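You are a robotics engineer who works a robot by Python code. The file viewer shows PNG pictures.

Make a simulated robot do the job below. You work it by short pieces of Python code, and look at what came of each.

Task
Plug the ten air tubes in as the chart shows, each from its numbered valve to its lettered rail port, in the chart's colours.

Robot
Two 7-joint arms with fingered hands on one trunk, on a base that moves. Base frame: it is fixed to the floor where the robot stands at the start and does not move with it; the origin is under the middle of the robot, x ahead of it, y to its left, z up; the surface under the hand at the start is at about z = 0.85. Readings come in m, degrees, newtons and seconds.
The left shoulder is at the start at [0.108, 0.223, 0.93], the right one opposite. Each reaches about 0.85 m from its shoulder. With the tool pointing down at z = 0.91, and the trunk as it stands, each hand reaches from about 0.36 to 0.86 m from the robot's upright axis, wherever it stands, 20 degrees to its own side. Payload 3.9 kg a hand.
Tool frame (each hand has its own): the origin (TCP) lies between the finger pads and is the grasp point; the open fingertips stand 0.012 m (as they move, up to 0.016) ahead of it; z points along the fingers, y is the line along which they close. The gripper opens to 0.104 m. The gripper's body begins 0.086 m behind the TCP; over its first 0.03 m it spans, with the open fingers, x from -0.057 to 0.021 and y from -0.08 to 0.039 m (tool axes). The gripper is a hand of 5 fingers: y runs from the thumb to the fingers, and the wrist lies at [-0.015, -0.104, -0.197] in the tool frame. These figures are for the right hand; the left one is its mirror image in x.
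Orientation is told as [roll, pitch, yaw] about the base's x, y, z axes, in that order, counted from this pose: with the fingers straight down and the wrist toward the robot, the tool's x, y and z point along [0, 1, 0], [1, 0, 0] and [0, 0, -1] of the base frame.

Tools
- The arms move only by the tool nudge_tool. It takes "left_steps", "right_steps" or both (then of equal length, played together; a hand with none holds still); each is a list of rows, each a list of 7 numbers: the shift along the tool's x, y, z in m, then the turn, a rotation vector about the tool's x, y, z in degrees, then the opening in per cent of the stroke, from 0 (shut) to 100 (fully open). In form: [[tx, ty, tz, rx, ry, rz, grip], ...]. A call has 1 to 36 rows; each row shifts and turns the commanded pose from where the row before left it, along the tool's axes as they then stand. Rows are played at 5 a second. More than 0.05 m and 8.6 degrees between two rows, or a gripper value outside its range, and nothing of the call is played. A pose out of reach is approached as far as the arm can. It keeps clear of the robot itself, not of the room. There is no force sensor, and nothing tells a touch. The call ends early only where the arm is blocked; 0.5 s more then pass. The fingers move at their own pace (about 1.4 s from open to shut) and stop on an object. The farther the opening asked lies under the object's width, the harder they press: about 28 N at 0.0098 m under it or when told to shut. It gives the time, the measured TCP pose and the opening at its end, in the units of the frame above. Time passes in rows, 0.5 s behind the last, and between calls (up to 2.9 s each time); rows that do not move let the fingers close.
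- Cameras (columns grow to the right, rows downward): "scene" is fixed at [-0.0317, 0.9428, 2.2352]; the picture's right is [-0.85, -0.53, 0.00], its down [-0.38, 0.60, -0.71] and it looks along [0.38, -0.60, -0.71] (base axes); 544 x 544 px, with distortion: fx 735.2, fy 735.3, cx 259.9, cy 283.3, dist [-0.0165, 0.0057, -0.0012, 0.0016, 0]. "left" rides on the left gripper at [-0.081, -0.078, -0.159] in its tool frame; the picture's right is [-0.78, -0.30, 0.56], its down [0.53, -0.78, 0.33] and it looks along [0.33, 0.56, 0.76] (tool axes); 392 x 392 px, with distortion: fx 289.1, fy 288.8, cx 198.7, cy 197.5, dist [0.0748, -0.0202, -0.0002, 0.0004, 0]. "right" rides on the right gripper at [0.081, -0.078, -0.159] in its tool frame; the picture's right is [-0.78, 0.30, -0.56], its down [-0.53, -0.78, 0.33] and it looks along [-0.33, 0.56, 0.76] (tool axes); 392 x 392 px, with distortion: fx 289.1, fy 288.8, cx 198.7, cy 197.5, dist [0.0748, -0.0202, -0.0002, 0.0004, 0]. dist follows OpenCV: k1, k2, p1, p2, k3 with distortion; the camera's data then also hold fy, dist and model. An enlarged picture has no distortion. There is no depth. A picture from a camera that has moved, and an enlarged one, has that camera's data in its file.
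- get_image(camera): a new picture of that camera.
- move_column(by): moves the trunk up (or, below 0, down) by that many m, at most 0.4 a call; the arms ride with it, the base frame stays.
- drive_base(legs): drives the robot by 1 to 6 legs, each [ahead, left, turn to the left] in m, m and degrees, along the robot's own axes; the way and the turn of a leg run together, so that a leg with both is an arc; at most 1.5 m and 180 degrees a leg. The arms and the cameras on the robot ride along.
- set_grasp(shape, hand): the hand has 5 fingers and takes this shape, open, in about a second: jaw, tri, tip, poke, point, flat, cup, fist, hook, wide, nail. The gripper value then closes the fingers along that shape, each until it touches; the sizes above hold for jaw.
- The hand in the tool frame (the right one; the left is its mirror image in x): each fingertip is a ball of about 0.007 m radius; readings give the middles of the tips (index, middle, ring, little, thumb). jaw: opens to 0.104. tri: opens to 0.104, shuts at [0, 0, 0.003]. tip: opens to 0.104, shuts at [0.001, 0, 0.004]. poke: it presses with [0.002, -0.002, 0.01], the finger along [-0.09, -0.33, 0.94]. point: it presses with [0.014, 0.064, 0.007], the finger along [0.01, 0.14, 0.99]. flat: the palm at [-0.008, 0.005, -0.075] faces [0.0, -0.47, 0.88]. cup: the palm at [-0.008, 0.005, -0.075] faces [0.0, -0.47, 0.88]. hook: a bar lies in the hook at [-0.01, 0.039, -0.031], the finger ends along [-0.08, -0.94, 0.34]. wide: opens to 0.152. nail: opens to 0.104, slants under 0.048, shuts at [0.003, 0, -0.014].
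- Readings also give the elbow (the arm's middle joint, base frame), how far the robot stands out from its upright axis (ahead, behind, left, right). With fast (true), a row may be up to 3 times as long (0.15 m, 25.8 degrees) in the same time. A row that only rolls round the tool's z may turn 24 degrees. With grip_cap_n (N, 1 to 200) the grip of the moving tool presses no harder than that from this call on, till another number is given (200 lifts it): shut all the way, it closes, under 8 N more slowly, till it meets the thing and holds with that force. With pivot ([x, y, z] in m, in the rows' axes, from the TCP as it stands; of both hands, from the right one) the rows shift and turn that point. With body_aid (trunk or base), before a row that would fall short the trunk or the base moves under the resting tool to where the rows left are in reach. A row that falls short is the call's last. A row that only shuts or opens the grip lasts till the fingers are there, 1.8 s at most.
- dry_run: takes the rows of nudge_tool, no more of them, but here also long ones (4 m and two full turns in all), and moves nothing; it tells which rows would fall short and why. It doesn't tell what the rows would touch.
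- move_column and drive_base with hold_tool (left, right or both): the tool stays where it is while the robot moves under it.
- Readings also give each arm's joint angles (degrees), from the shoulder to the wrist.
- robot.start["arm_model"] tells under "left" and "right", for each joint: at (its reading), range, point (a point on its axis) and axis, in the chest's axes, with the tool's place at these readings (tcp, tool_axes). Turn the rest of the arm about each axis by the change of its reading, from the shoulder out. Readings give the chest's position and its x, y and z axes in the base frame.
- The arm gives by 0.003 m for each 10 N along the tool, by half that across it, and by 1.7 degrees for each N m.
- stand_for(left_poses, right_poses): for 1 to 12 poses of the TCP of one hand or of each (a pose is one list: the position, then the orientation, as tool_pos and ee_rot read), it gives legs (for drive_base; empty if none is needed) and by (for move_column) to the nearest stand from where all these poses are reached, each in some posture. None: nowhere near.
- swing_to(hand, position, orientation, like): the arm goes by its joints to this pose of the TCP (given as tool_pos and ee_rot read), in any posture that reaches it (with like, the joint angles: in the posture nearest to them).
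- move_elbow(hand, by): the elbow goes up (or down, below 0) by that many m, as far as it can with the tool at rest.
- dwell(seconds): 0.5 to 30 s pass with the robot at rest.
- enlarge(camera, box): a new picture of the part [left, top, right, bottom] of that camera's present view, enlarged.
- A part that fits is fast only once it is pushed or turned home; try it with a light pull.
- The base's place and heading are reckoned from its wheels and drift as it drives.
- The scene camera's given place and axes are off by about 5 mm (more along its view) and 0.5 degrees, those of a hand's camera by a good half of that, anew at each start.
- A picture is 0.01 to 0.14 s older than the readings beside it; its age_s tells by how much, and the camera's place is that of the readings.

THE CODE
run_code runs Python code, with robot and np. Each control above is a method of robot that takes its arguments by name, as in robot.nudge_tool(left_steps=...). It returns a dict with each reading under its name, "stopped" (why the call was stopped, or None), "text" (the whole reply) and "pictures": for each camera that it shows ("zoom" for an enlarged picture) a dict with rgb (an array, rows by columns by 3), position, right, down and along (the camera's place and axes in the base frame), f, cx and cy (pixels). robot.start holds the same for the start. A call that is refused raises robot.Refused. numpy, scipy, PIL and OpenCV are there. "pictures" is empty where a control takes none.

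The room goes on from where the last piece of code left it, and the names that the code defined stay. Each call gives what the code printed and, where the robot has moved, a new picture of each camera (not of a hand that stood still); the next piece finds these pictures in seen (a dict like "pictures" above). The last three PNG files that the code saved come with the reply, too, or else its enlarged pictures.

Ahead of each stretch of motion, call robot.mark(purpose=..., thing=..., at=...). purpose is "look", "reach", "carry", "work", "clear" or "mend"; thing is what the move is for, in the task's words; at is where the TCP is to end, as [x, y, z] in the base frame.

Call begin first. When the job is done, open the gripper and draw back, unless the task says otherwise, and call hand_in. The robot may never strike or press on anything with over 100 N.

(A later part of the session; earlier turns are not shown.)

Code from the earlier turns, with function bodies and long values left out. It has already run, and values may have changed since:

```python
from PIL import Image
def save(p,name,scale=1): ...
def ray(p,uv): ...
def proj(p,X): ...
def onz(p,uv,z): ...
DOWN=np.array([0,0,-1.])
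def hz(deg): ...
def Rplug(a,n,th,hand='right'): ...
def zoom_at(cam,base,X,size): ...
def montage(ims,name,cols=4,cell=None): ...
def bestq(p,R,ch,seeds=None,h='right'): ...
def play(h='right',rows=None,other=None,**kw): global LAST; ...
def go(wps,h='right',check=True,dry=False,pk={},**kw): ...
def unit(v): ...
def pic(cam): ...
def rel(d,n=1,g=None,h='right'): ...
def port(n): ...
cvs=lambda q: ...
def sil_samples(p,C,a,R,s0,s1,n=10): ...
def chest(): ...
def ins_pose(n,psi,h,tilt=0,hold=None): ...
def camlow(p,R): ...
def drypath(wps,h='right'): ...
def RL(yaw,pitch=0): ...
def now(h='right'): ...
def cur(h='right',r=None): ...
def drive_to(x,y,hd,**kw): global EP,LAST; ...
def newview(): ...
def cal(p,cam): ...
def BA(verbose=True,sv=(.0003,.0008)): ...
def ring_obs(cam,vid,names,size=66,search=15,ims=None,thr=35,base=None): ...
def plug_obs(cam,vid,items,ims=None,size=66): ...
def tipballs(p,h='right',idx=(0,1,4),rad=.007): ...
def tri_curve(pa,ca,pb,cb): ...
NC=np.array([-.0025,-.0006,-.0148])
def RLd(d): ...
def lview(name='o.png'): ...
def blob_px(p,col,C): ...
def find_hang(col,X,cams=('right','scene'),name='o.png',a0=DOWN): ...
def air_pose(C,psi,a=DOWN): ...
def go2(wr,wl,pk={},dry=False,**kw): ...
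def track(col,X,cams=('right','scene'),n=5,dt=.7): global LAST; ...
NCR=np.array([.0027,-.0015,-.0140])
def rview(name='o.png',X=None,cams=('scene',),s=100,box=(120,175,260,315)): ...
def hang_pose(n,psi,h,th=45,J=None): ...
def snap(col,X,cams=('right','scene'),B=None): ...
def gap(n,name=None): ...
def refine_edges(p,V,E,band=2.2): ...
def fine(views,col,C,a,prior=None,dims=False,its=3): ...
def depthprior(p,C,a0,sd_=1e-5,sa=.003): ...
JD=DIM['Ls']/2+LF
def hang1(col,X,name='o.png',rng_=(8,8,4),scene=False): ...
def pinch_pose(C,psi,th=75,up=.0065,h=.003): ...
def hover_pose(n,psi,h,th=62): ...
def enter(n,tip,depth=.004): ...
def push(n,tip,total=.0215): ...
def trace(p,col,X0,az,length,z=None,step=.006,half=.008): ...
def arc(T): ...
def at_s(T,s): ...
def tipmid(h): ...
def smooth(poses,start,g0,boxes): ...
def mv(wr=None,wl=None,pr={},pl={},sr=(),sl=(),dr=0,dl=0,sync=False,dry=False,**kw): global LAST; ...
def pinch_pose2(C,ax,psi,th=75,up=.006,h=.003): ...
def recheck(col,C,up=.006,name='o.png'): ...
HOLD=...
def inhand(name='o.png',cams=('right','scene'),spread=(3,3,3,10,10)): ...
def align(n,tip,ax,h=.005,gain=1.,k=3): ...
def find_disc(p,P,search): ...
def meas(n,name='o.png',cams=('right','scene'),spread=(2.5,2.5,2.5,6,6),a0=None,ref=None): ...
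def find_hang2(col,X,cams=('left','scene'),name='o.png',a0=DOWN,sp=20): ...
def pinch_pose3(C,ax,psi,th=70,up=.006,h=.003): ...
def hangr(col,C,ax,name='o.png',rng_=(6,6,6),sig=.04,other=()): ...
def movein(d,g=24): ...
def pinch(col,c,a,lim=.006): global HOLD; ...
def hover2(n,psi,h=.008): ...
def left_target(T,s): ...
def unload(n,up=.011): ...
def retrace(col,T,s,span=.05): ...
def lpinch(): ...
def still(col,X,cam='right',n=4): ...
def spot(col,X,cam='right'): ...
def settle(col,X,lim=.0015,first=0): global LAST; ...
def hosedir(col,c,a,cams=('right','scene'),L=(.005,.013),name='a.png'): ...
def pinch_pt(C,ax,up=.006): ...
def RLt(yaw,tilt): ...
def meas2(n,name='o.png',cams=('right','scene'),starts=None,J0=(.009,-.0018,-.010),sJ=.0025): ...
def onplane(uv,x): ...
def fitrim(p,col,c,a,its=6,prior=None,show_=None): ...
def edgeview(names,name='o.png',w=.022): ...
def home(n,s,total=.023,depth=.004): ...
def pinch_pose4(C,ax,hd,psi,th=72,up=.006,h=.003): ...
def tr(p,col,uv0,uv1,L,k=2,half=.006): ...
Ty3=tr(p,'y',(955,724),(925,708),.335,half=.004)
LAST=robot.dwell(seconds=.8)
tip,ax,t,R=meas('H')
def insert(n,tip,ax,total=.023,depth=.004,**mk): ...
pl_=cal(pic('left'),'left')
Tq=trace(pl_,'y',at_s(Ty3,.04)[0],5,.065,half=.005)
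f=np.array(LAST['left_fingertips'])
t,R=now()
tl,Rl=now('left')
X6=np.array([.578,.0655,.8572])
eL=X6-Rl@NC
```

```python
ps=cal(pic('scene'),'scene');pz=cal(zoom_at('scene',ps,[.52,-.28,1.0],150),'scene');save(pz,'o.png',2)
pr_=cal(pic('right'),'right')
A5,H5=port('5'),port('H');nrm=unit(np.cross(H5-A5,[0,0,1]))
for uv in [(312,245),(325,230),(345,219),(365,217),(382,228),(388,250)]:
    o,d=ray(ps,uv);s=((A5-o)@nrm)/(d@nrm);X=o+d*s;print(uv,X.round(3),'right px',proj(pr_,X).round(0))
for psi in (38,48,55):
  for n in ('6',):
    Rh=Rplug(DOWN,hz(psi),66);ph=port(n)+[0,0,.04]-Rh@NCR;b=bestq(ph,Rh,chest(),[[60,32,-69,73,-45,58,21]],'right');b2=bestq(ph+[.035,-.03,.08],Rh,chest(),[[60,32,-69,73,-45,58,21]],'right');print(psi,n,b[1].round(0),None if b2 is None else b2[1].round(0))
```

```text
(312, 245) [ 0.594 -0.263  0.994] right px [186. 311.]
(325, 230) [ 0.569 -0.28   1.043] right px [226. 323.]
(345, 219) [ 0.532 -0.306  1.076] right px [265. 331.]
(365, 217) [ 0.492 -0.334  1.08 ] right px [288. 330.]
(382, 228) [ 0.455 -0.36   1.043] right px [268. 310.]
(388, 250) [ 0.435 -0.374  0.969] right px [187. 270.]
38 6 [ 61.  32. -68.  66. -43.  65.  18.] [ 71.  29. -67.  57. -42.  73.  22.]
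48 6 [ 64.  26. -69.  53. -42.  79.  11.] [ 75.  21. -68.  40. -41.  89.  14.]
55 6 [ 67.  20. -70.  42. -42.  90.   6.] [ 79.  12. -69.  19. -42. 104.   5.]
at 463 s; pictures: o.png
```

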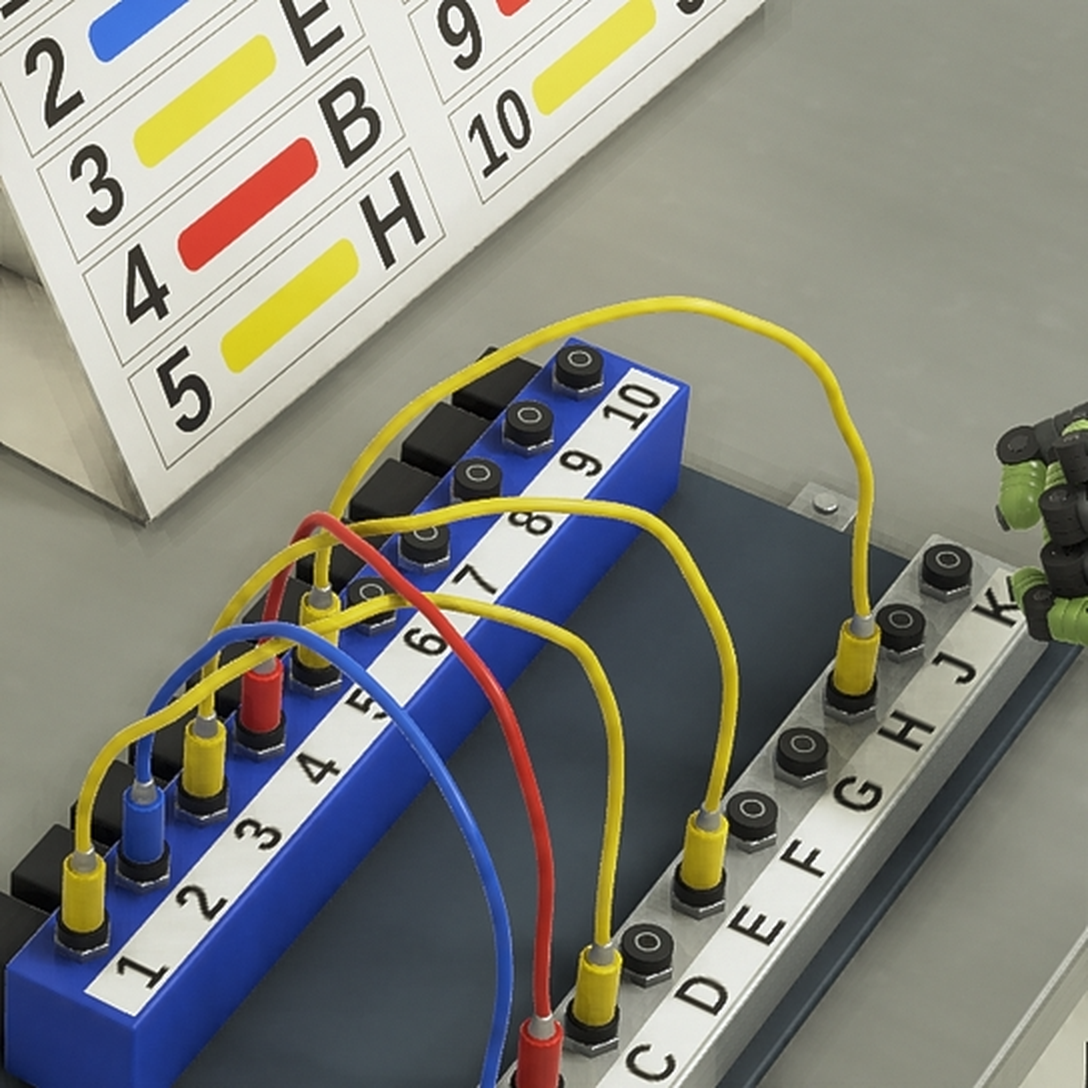

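```python
t,R=now();tl,Rl=now('left');Rl0=RL(-90)
Cexp=np.array([.63,-.335,1.022]);pp,Rp=pinch_pose(Cexp,46,th=67);wait=pp-hz(46)*.06
robot.mark(purpose='carry',thing='yellow tube to valve 6',at=[.56,-.332,1.262])
wl=[([.63,.055,1.0],RL(-85),0),([.70,.04,1.12],Rl0,0,.7),([.68,-.03,1.23],Rl0,0),([.60,-.20,1.27],Rl0,0),([.56,-.332,1.262],Rl0,0)]
wr=[([.41,-.445,1.02],R,24),([.51,-.45,1.05],Rp,24),(wait,Rp,24)]
r=mv(wr,wl,pl=dict(vmax=.038,acc=1),sl=(5,5,3),pr=dict(vmax=.025),dr=-1)
if r:
    X=settle('y',Cexp);c,a,d=hangr('y',X,DOWN,rng_=(12,12,8),sig=.06)
```

```text
32 rows
t 470.3 stop None | [0.5936, -0.3684, 1.0494] [-67.0, 0.3, 136.2] open 0.0243 q [69.9, 34.4, -61.6, 56.4, -41.8, 87.6, 18.6] elb [0.2438, -0.5422, 1.1367] chest [0.0762, -0.0757, 1.2235]
t 470.3 stop None | [0.5591, -0.3305, 1.2621] [0.2, -0.2, -89.9] open 0.0001 q [115.5, 5.4, -86.9, 56.5, 119.0, -72.0, -17.5] elb [0.4659, 0.0444, 1.3627] chest [0.0762, -0.0757, 1.2235]
t 473.7 swing mm 10.1 [ 0.6339 -0.3368  1.0235]
t 479.9 swing mm 1.3 [ 0.6307 -0.3353  1.0223]
plug [ 0.6301 -0.3383  1.0228] [-0.01  -0.003 -1.   ] | in tool [-19.4  -5.3  43.6] theta 67.4 ay 0.01 corr [43.6 39.7 -1.1] [(106, 54)] 0.09
at 480 s; pictures: scene, right, left, o.png
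```

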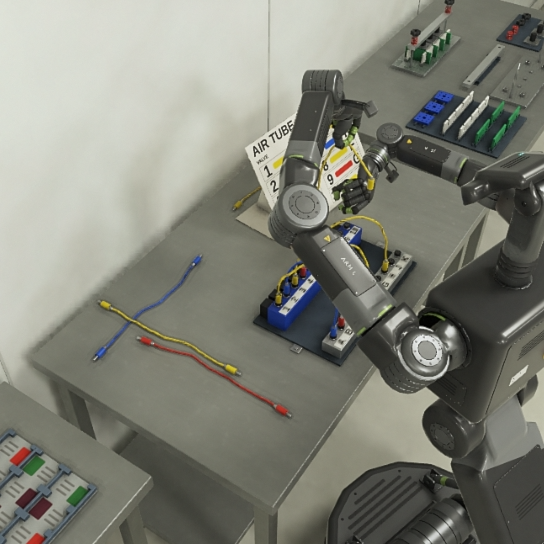

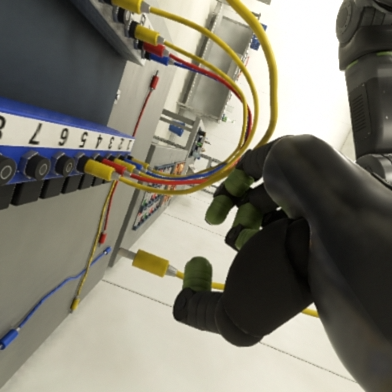

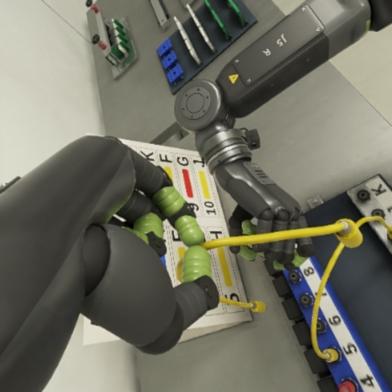

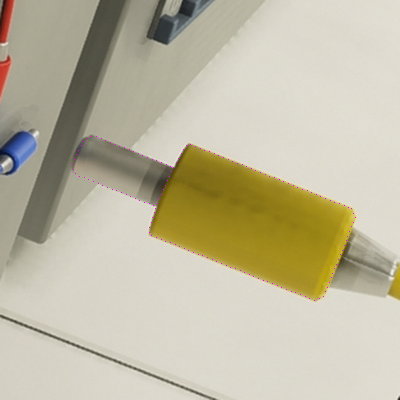

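```python
pp,Rp,n_=pinch_pose3(c,a,46,th=67)
robot.mark(purpose='reach',thing='yellow tube, valve end',at=[float(x) for x in pp])
if go([(pp-n_*.025,Rp,24,.6),(pp,Rp,24,.4)],pk=dict(vmax=.03)): pinch('y',c,a)
```

```text
t 481.4 stop None | [0.6388, -0.3292, 1.0497] [-66.5, 0.0, 136.2] open 0.0243 q [73.4, 24.0, -63.0, 44.8, -43.8, 87.7, 17.6] elb [0.2872, -0.5033, 1.1431] chest [0.0766, -0.0756, 1.2235]
plug [ 0.6306 -0.339   1.0239] [-0.009 -0.021 -1.   ] | in tool [  3.6  -0.4 -12.2] theta 67.7 ay -0.01 corr [-1.8 -0.3 -0.3] [(103, 53)] 0.19
t 483.5 stop None | [0.6367, -0.3296, 1.0484] [-66.4, -0.2, 136.1] open 0.0 q [73.1, 24.2, -62.9, 45.0, -43.6, 87.8, 17.6] elb [0.2885, -0.5011, 1.1412] chest [0.0766, -0.0756, 1.2235]
[0.004, 0.005, -0.0135] [0.0031, -0.0105, -0.0147]
lean [-1.5 -3.1] a_tool [ 0.939 -0.025  0.343] theta 69.9 J [ 8.  -1.9 -7.8] [(102, 51)] 0.18
at 485 s; pictures: scene, right, o.png, a.png
```

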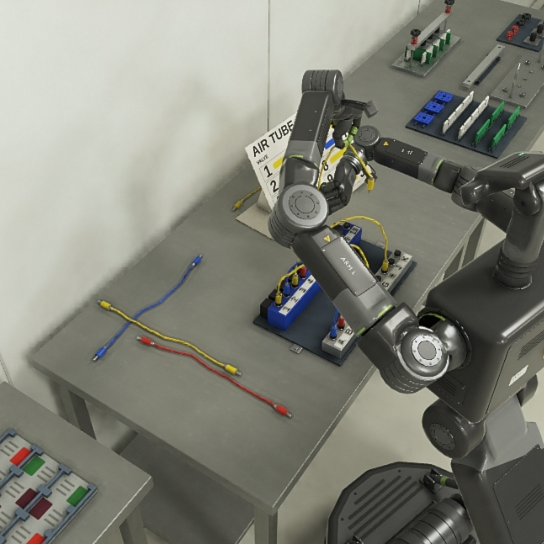

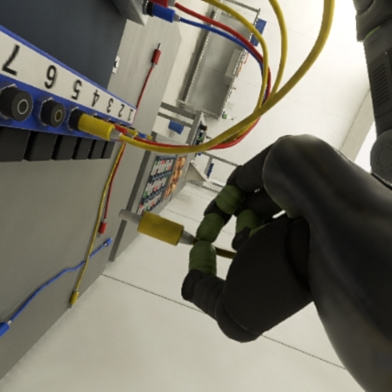

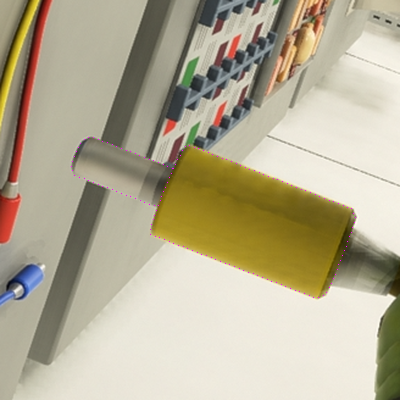

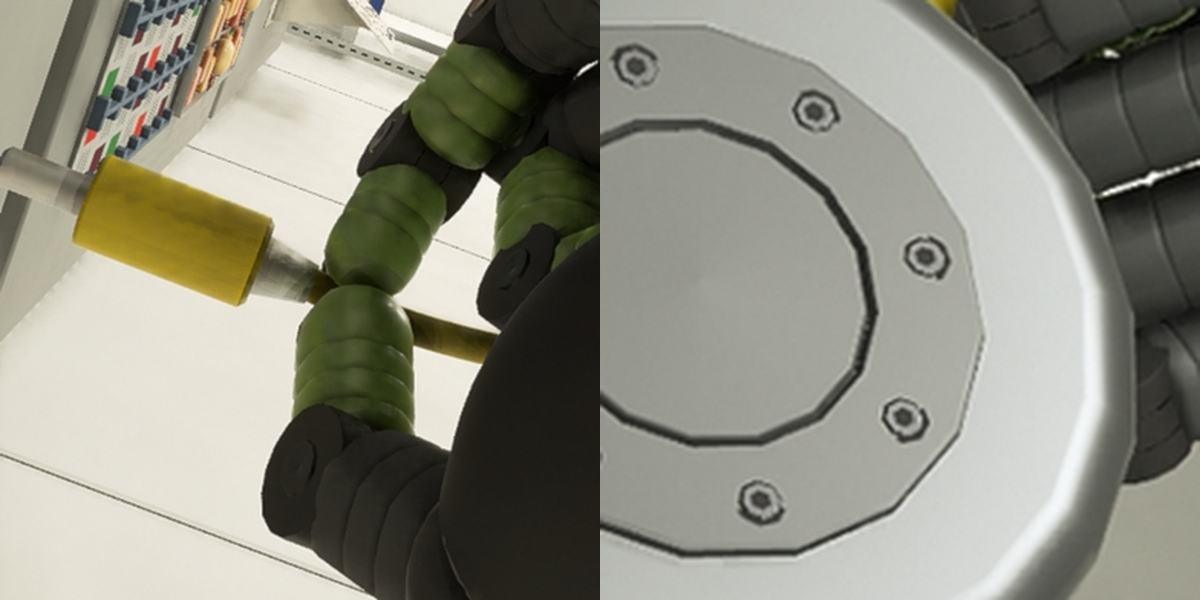

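```python
ph,Rh=hover2('6',46);t,R=now();tl,Rl=now('left')
robot.mark(purpose='carry',thing='yellow tube plug to valve 6',at=[float(x) for x in ph])
wr=[(ph+[.01,-.012,.035],Rh,0),(ph,Rh,0,.5)]
wl=[([.525,-.27,1.21],Rl,0),([.515,-.23,1.14],Rl,0)]
mv(wr,wl,pr=dict(vmax=.02),pl=dict(vmax=.022),sr=(3,2),sl=(3,2),sync=True)
tip,ax,t,R=meas('6',spread=(3,3,3,8,8))
```

```text
13 rows
t 488.5 stop None | [0.5979, -0.2921, 0.9884] [-69.9, -1.5, 136.1] open 0.0 q [61.1, 29.8, -61.8, 61.8, -43.0, 76.9, 15.2] elb [0.2433, -0.5196, 1.0879] chest [0.076, -0.0752, 1.2243]
t 488.5 stop None | [0.5155, -0.2292, 1.1402] [0.0, 0.2, -89.9] open 0.0001 q [109.7, 29.3, -94.2, 98.4, 109.3, -55.9, -3.8] elb [0.4927, 0.1776, 1.3203] chest [0.076, -0.0752, 1.2243]
tip-port mm [-2.79  2.21  9.93] lean deg [-2.7 -0.5] J [ 7.6 -2.1 -6.7] ring shift [([0.06, -0.17], 59), (None, 18)] [(90, 62), (51, 22)] 0.71
at 490 s; pictures: scene, right, left, o.png
```

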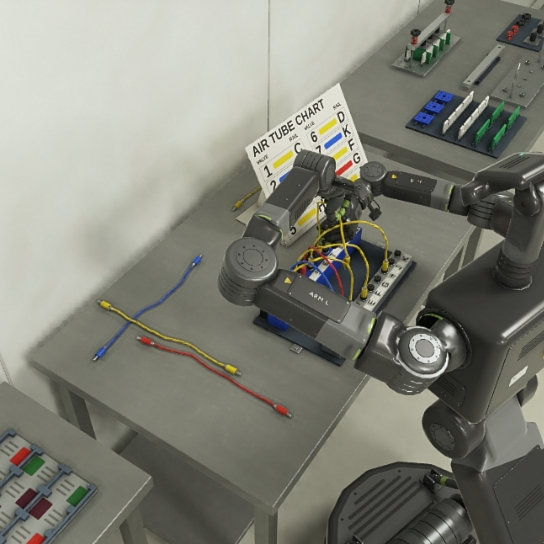

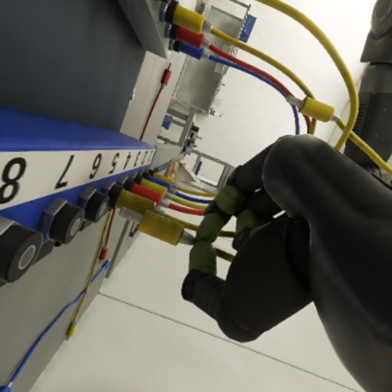

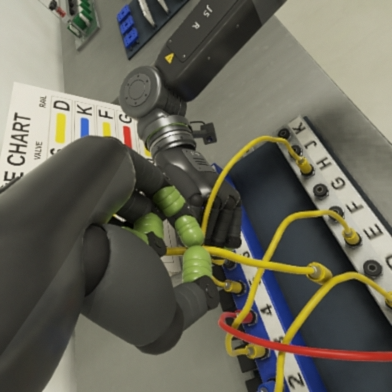

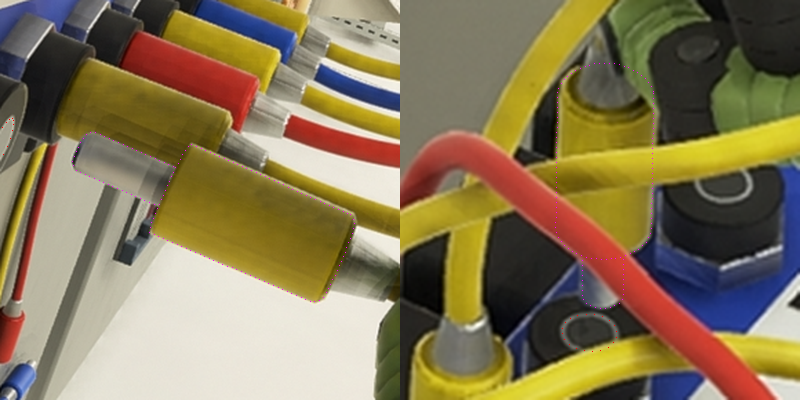

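```python
insert('6',tip,ax)
```

```text
t 492.6 stop None | [0.5999, -0.2929, 0.9779] [-70.2, -1.6, 136.0] open 0.0 q [60.8, 28.4, -61.9, 58.5, -43.1, 78.1, 13.0] elb [0.2513, -0.5131, 1.0871] chest [0.0751, -0.0744, 1.2244]
tip-port mm [ 3.32 -2.42 -0.39] lean deg [-3.6  2.8] J [ 8.1 -7.3 -8.7] ring shift [([1.44, -2.83], 27), (None, 6)] [(70, 38), (41, 28)] 1.67
straighten [-1.8  0.7] turn in hand 3.3
NOT PUSHED
[ 0.5378 -0.4725  0.9534]
at 493 s; pictures: scene, right, o.png, a.png
```

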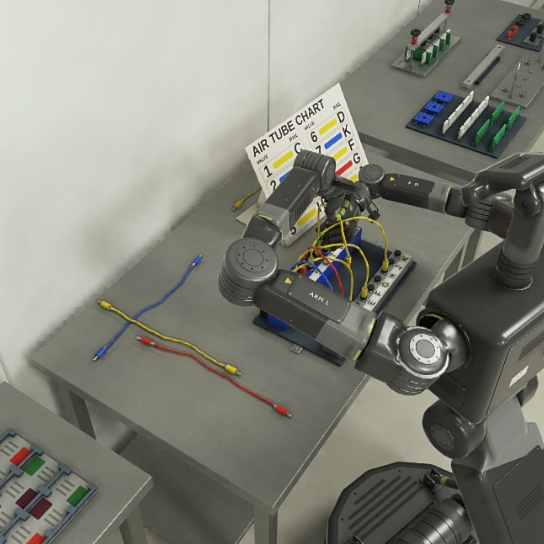

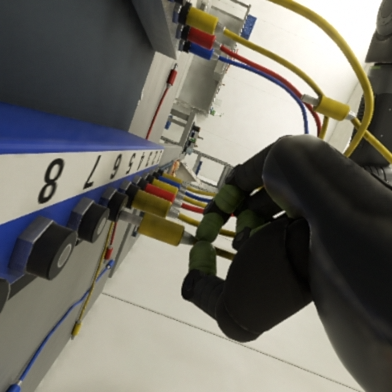

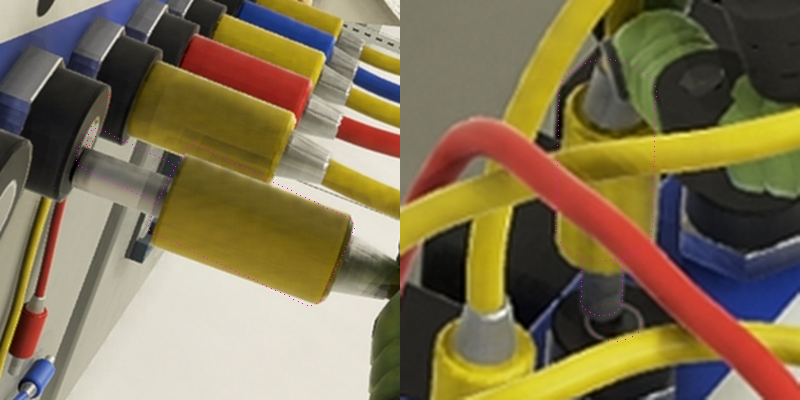

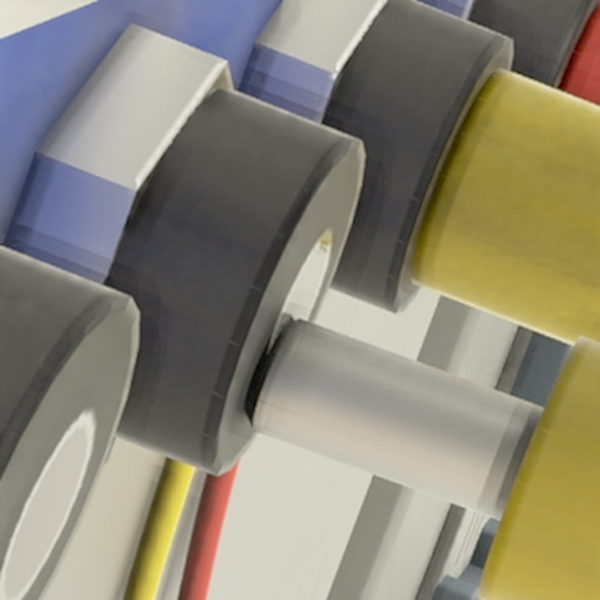

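```python
t,R=now();robot.mark(purpose='mend',thing='yellow tube plug at valve 6',at=[float(x) for x in t+[-.002,0,.006]])
play('right',rel([0,0,.005],2)+rel([-.002,.0005,.003],2)+rel([0,0,0],3))
a_=unit([.93,-.03,.36]);HOLD.update(c=np.array([.008,-.002,-.008])+a_*JD,a=a_)
tip0,ax0,t,R=meas('6','a.png',spread=(3,3,3,8,8))
LAST=robot.dwell(seconds=.5)
tip,ax,t,R=meas('6')
```

```text
t 494.1 stop None | [0.5986, -0.2945, 0.9795] [-69.9, -1.5, 136.1] open 0.0 q [60.9, 29.2, -61.8, 59.9, -43.1, 77.7, 14.0] elb [0.2441, -0.5174, 1.0864] chest [0.0767, -0.074, 1.225]
tip-port mm [1.98 0.13 3.4 ] lean deg [0.6 0.1] J [ 6.8 -1.4 -6.6] ring shift [([-1.06, -0.19], 49), (None, 8)] [(104, 61), (54, 28)] 0.35
tip-port mm [ 0.09 -1.42  3.4 ] lean deg [-1.9 -2.1] J [ 6.6 -1.3 -6.4] ring shift [([-1.04, -0.24], 47), (None, 9)] [(103, 64), (54, 27)] 0.44
at 495 s; pictures: scene, right, a.png, o.png
```

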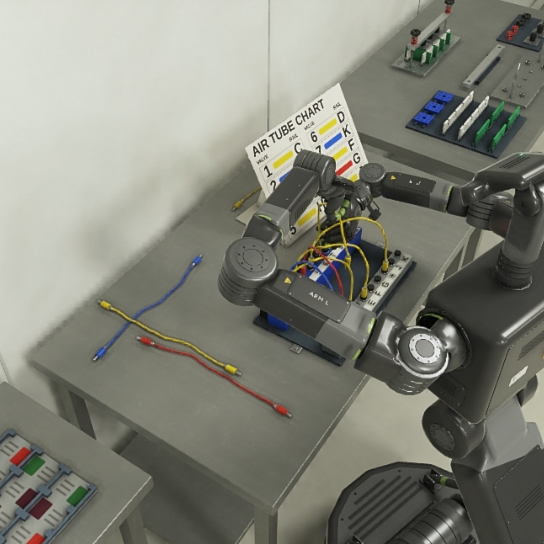

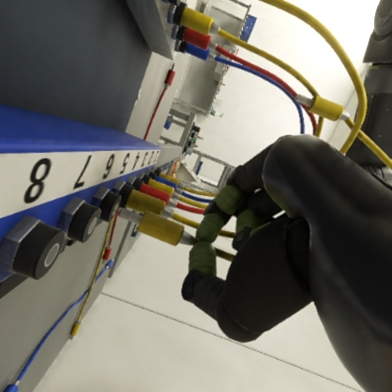

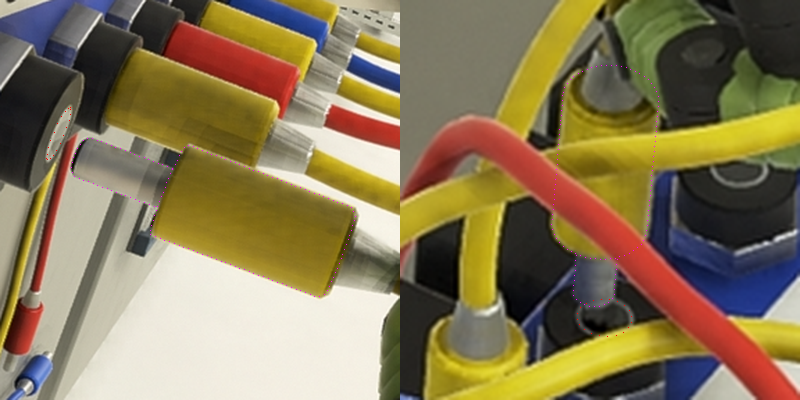

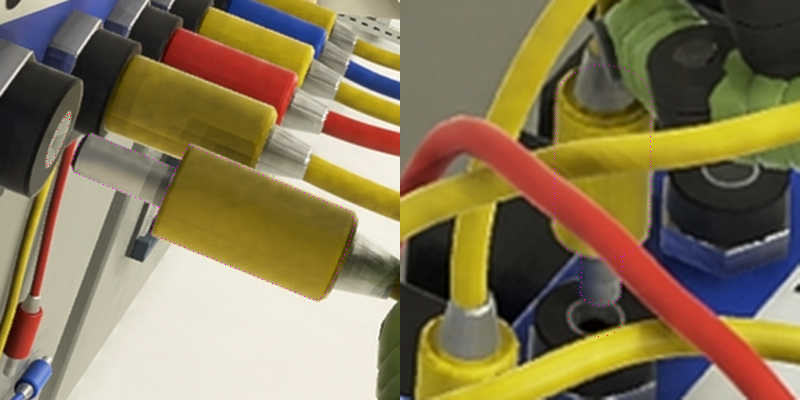

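```python
def rest_meas(n,prev=None,lim=.0005,**mk):
    global LAST
    T=[] if prev is None else [prev]
    if not T:T.append(meas(n,**mk)[0])
    for i in range(8):
        LAST=robot.dwell(seconds=.55 if i%2 else .95);tip,ax,t,R=meas(n);T.append(tip)
        if np.linalg.norm((T[-1]-T[-2])[:2])<lim and (len(T)<3 or np.linalg.norm((T[-2]-T[-3])[:2])<3*lim):break
    return tip,ax,t,R
tip,ax,t,R=rest_meas('6',tip)
```

```text
tip-port mm [ 1.05 -0.57  3.37] lean deg [-0.6 -1. ] J [ 6.6 -1.2 -6.5] ring shift [([-1.1, -0.13], 46), (None, 7)] [(103, 61), (53, 27)] 0.38
tip-port mm [ 0.84 -0.72  3.35] lean deg [-0.9 -1.2] J [ 6.6 -1.2 -6.4] ring shift [([-1.08, -0.17], 47), (None, 9)] [(102, 62), (53, 26)] 0.33
at 497 s; pictures: scene, o.png
```

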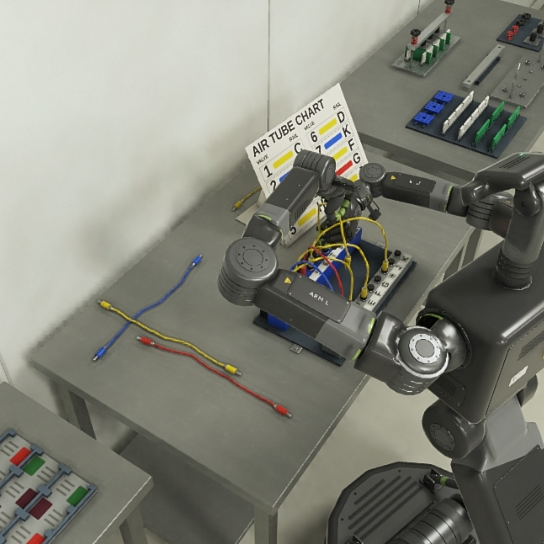

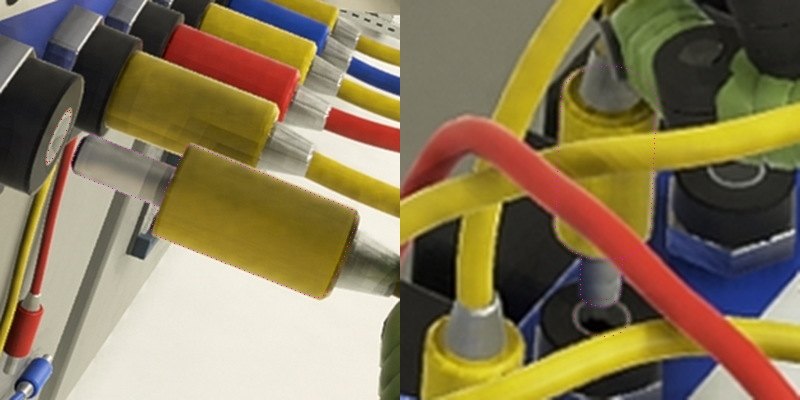

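```python
insert('6',tip,ax)
```

```text
t 499.0 stop None | [0.5983, -0.2921, 0.9763] [-70.0, -1.5, 136.1] open 0.0 q [60.4, 29.1, -61.9, 59.8, -43.2, 77.6, 13.4] elb [0.2451, -0.5166, 1.0835] chest [0.0755, -0.0744, 1.2235]
tip-port mm [-1.26  5.97  2.99] lean deg [-2.3  9.6] J [ 4.  -4.1 -8.2] ring shift [([0.7, -4.71], 29), (None, 4)] [(19, 32), (55, 32)] 0.67
straighten [-1.   2.7] turn in hand 10.9
NOT PUSHED
[ 0.5331 -0.4736  0.9528]
at 500 s; pictures: scene, right, o.png, a.png
```

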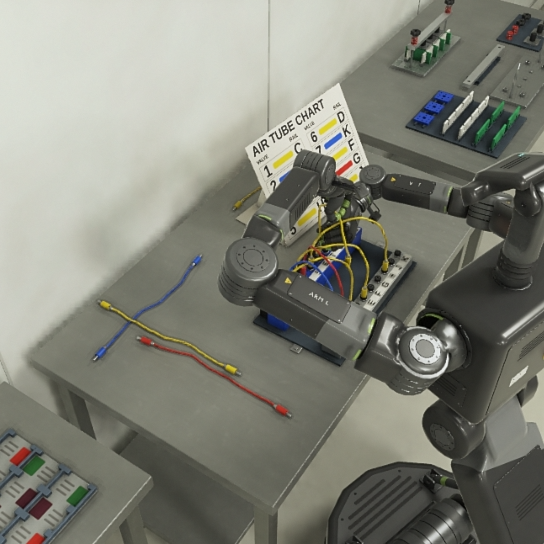

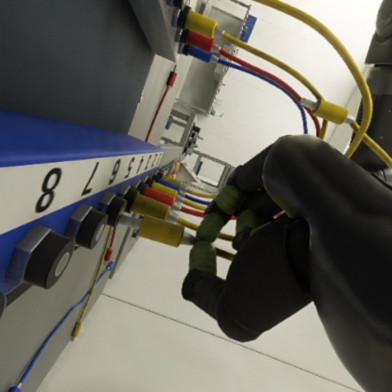

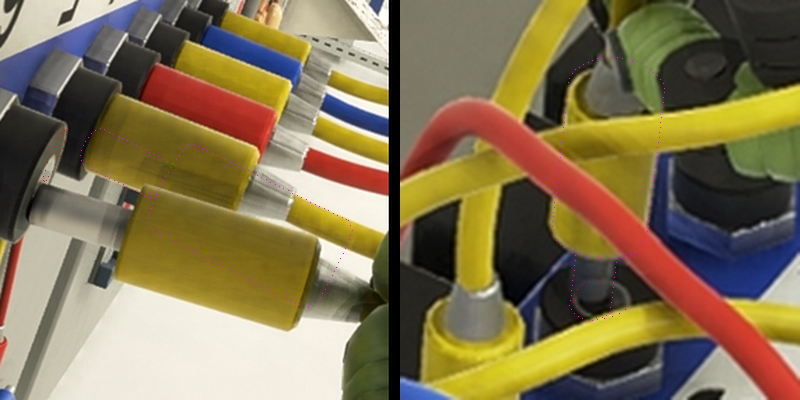

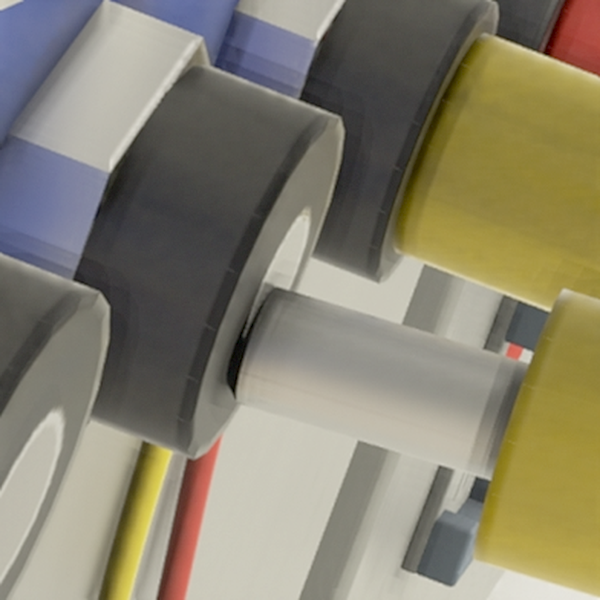

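```python
t,R=now();robot.mark(purpose='mend',thing='yellow tube plug at valve 6',at=[float(x) for x in t+[0,0,.004]])
play('right',rel([0,0,.0058],3)+rel([0,0,0],5))
a_=unit([.94,-.03,.34]);HOLD.update(c=np.array([.0066,-.0012,-.0065])+a_*JD,a=a_)
tip,ax,t,R=rest_meas('6',spread=(2,2,2,6,6))
def mouth(n,tip,ax,name='a.png'):
    P=port(n);ims=[]
    for k in('right','scene'):
        B=cal(pic(k),k);p=cal(zoom_at(k,B,P+[0,0,.003],40 if k=='right' else 16),k);s=700/p['rgb'].shape[0];im=Image.fromarray(p['rgb']).resize((700,700),Image.LANCZOS);im=Image.fromarray((255*(np.asarray(im)/255.)**.7).astype(np.uint8));ims.append(im)
    montage(ims,name,2)
mouth('6',tip,ax)
```

```text
t 501.4 stop None | [0.5979, -0.2935, 0.9801] [-69.9, -1.5, 136.1] open 0.0 q [60.6, 29.3, -61.8, 60.3, -43.2, 77.5, 14.0] elb [0.2488, -0.5184, 1.0882] chest [0.0769, -0.0747, 1.2238]
tip-port mm [ 1.15 -1.57  2.5 ] lean deg [ 1.2 -2.9] J [ 8.1 -1.3 -6.8] ring shift [([0.17, 0.56], 47), (None, 7)] [(103, 63), (49, 23)] 0.52
tip-port mm [ 0.74 -0.92  2.36] lean deg [ 0.7 -1.9] J [ 8.2 -1.5 -6.9] ring shift [([0.19, 0.51], 43), (None, 8)] [(101, 62), (54, 26)] 0.65
tip-port mm [-1.87  0.11  2.55] lean deg [-2.7 -0.5] J [ 8.  -1.7 -6.8] ring shift [([0.18, 0.57], 47), (None, 6)] [(101, 65), (49, 30)] 0.83
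tip-port mm [-0.61 -0.18  2.36] lean deg [-1. -1.] J [ 8.1 -1.5 -6.8] ring shift [([0.16, 0.58], 45), (None, 8)] [(101, 63), (54, 28)] 0.73
tip-port mm [-0.79 -0.05  2.51] lean deg [-1.2 -0.6] J [ 8.  -1.6 -7. ] ring shift [([0.16, 0.58], 44), (None, 6)] [(97, 60), (54, 25)] 0.77
at 506 s; pictures: scene, right, o.png, a.png
```

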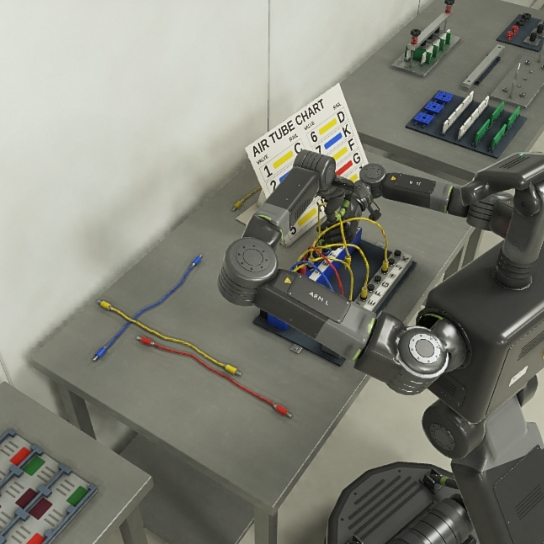

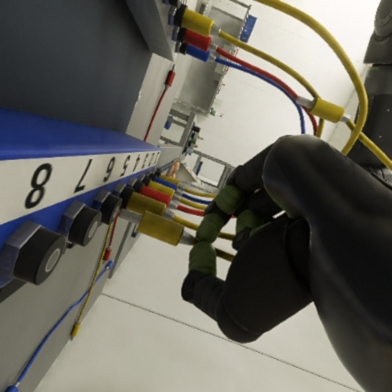

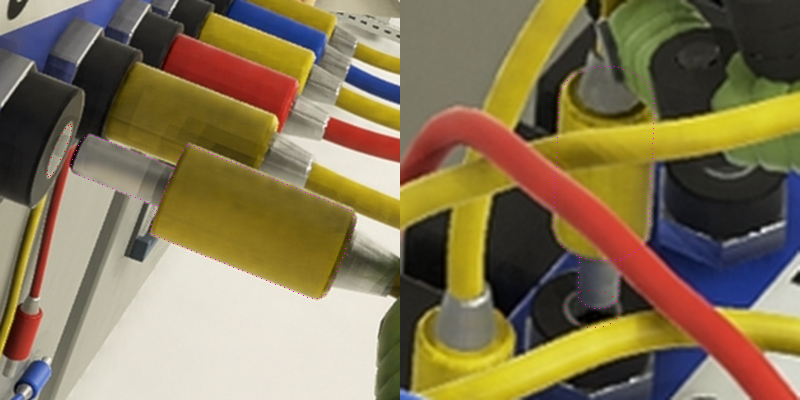

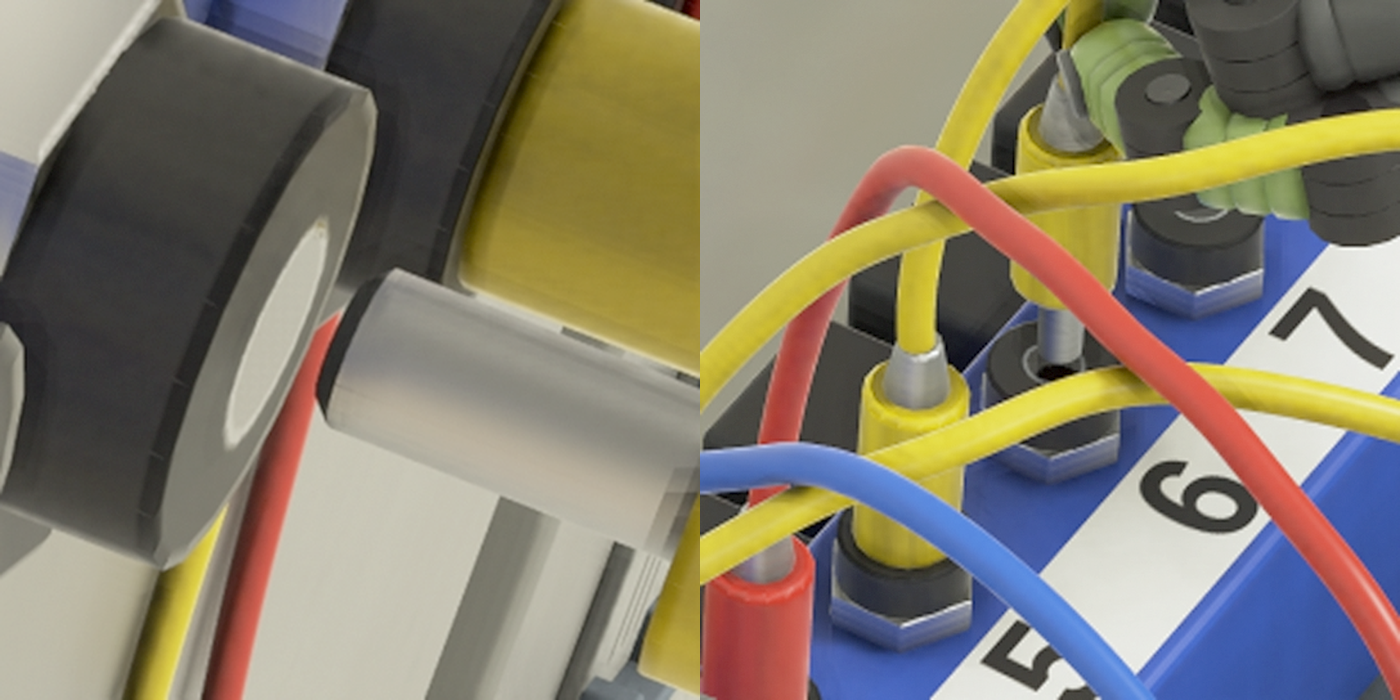

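```python
def glide(d,n,sm=(2,2)):
    k=np.sin(np.linspace(0,np.pi,n+2)[1:-1])**2;k=k/k.sum();return sum([rel(np.array(d)*w,1) for w in k],[])
t,R=now();robot.mark(purpose='work',thing='yellow tube plug into valve 6',at=[float(x) for x in t+[0,0,-.016]])
play('right',glide([.0005,.0001,-.0048],8));mouth('6',tip,ax)
```

```text
t 508.0 stop None | [0.5986, -0.2921, 0.9771] [-70.0, -1.5, 136.1] open 0.0 q [60.5, 29.0, -61.8, 59.5, -43.2, 77.7, 13.4] elb [0.2463, -0.517, 1.0877] chest [0.0755, -0.0751, 1.2249]
at 508 s; pictures: scene, right, a.png
```

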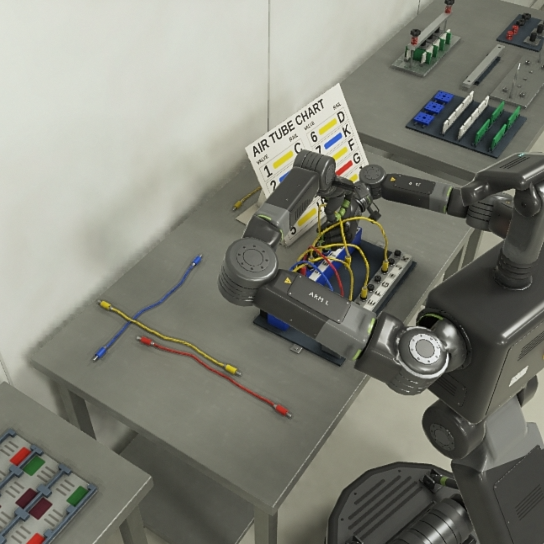

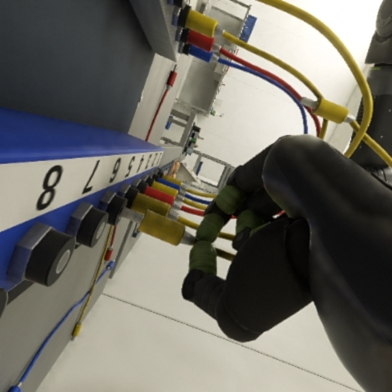

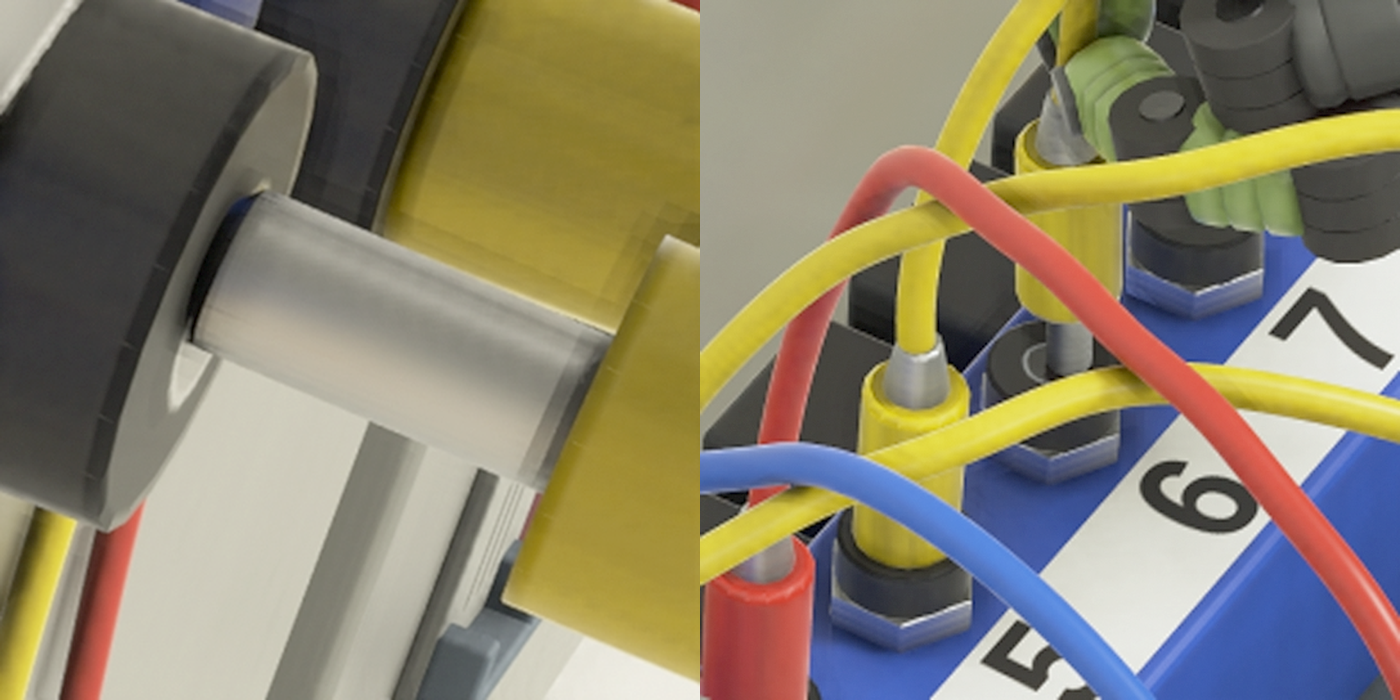

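```python
play('right',glide([.0016,.0019,0],4));mouth('6',tip,ax)
```

```text
t 509.4 stop None | [0.6004, -0.2916, 0.9772] [-70.0, -1.5, 136.1] open 0.0 q [60.6, 28.6, -61.9, 59.2, -43.3, 77.7, 13.3] elb [0.248, -0.5115, 1.0839] chest [0.0757, -0.0752, 1.2249]
at 510 s; pictures: scene, a.png
```

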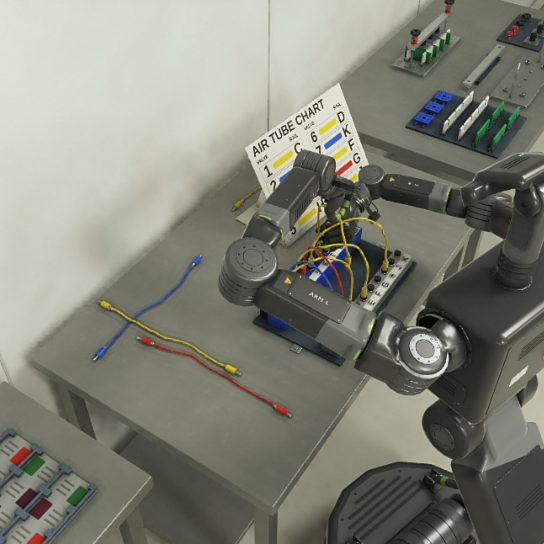

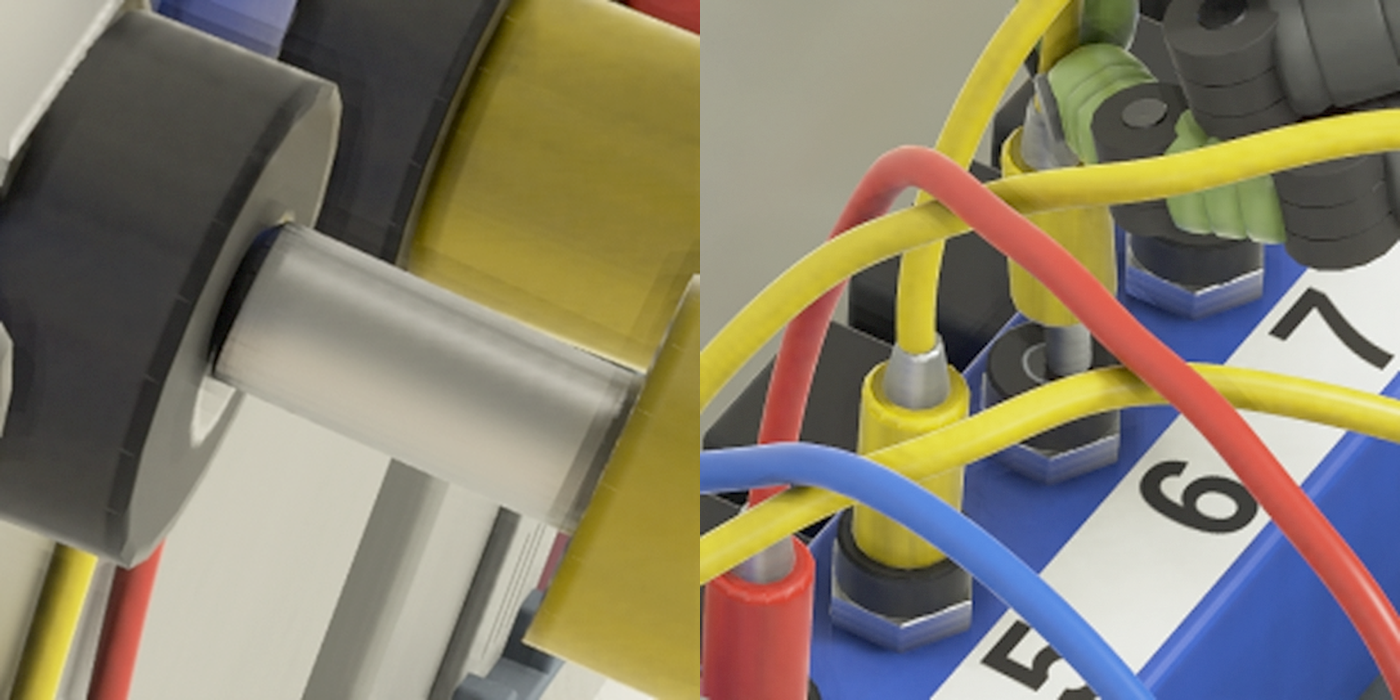

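```python
t,R=now();robot.mark(purpose='mend',thing='yellow tube plug at valve 6',at=[float(x) for x in t+[-.0016,-.0015,.0015]])
play('right',glide([-.0014,-.0014,.0037],4));LAST=robot.dwell(seconds=4)
tip,ax,t,R=meas('6',spread=(2,2,2,4,4));mouth('6',tip,ax)
```

```text
t 510.5 stop None | [0.5976, -0.2925, 0.9777] [-69.8, -1.5, 136.0] open 0.0 q [60.5, 29.2, -61.9, 60.1, -43.3, 77.5, 13.8] elb [0.2463, -0.5149, 1.0846] chest [0.0754, -0.0757, 1.2246]
tip-port mm [-0.07  0.3   0.03] lean deg [-1. -1.] J [ 7.6 -2.1 -7.1] ring shift [(None, 21), (None, 5)] [(100, 63), (56, 27)] 0.81
at 515 s; pictures: scene, o.png, a.png
```

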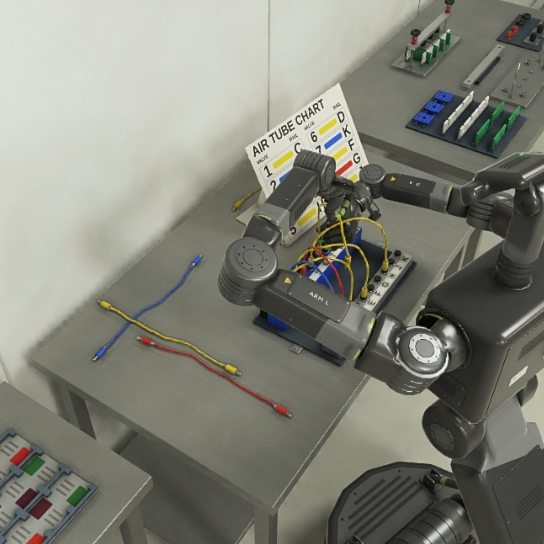

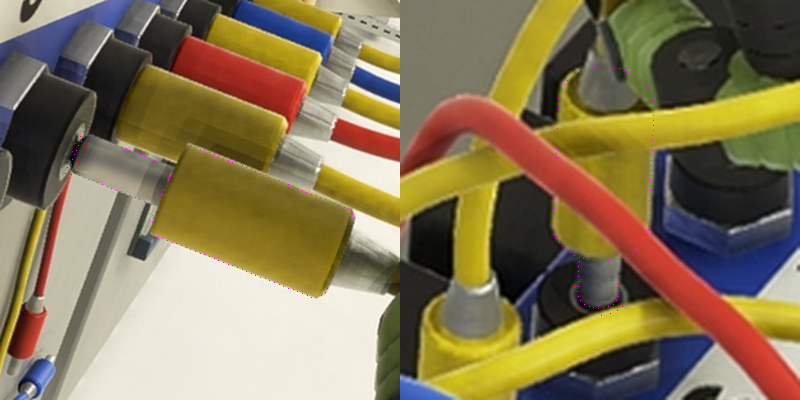

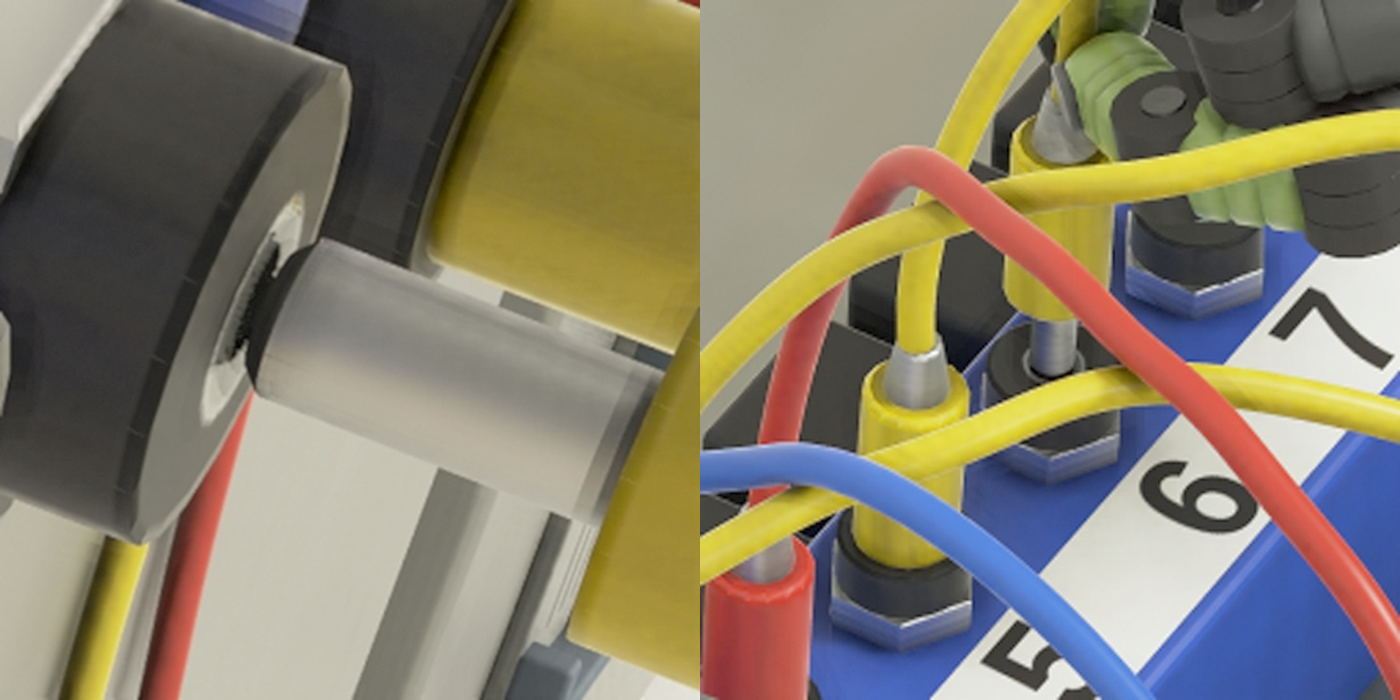

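```python
t,R=now();robot.mark(purpose='work',thing='yellow tube plug into valve 6',at=[float(x) for x in t+[0,0,-.014]])
play('right',rel([0,0,-.0042],1));mouth('6',tip,ax)
```

```text
t 515.3 stop None | [0.5974, -0.2927, 0.9747] [-69.9, -1.5, 136.0] open 0.0 q [60.3, 29.0, -61.8, 59.6, -43.3, 77.6, 13.3] elb [0.2471, -0.5129, 1.0835] chest [0.0754, -0.0756, 1.2247]
at 515 s; pictures: scene, right, a.png
```

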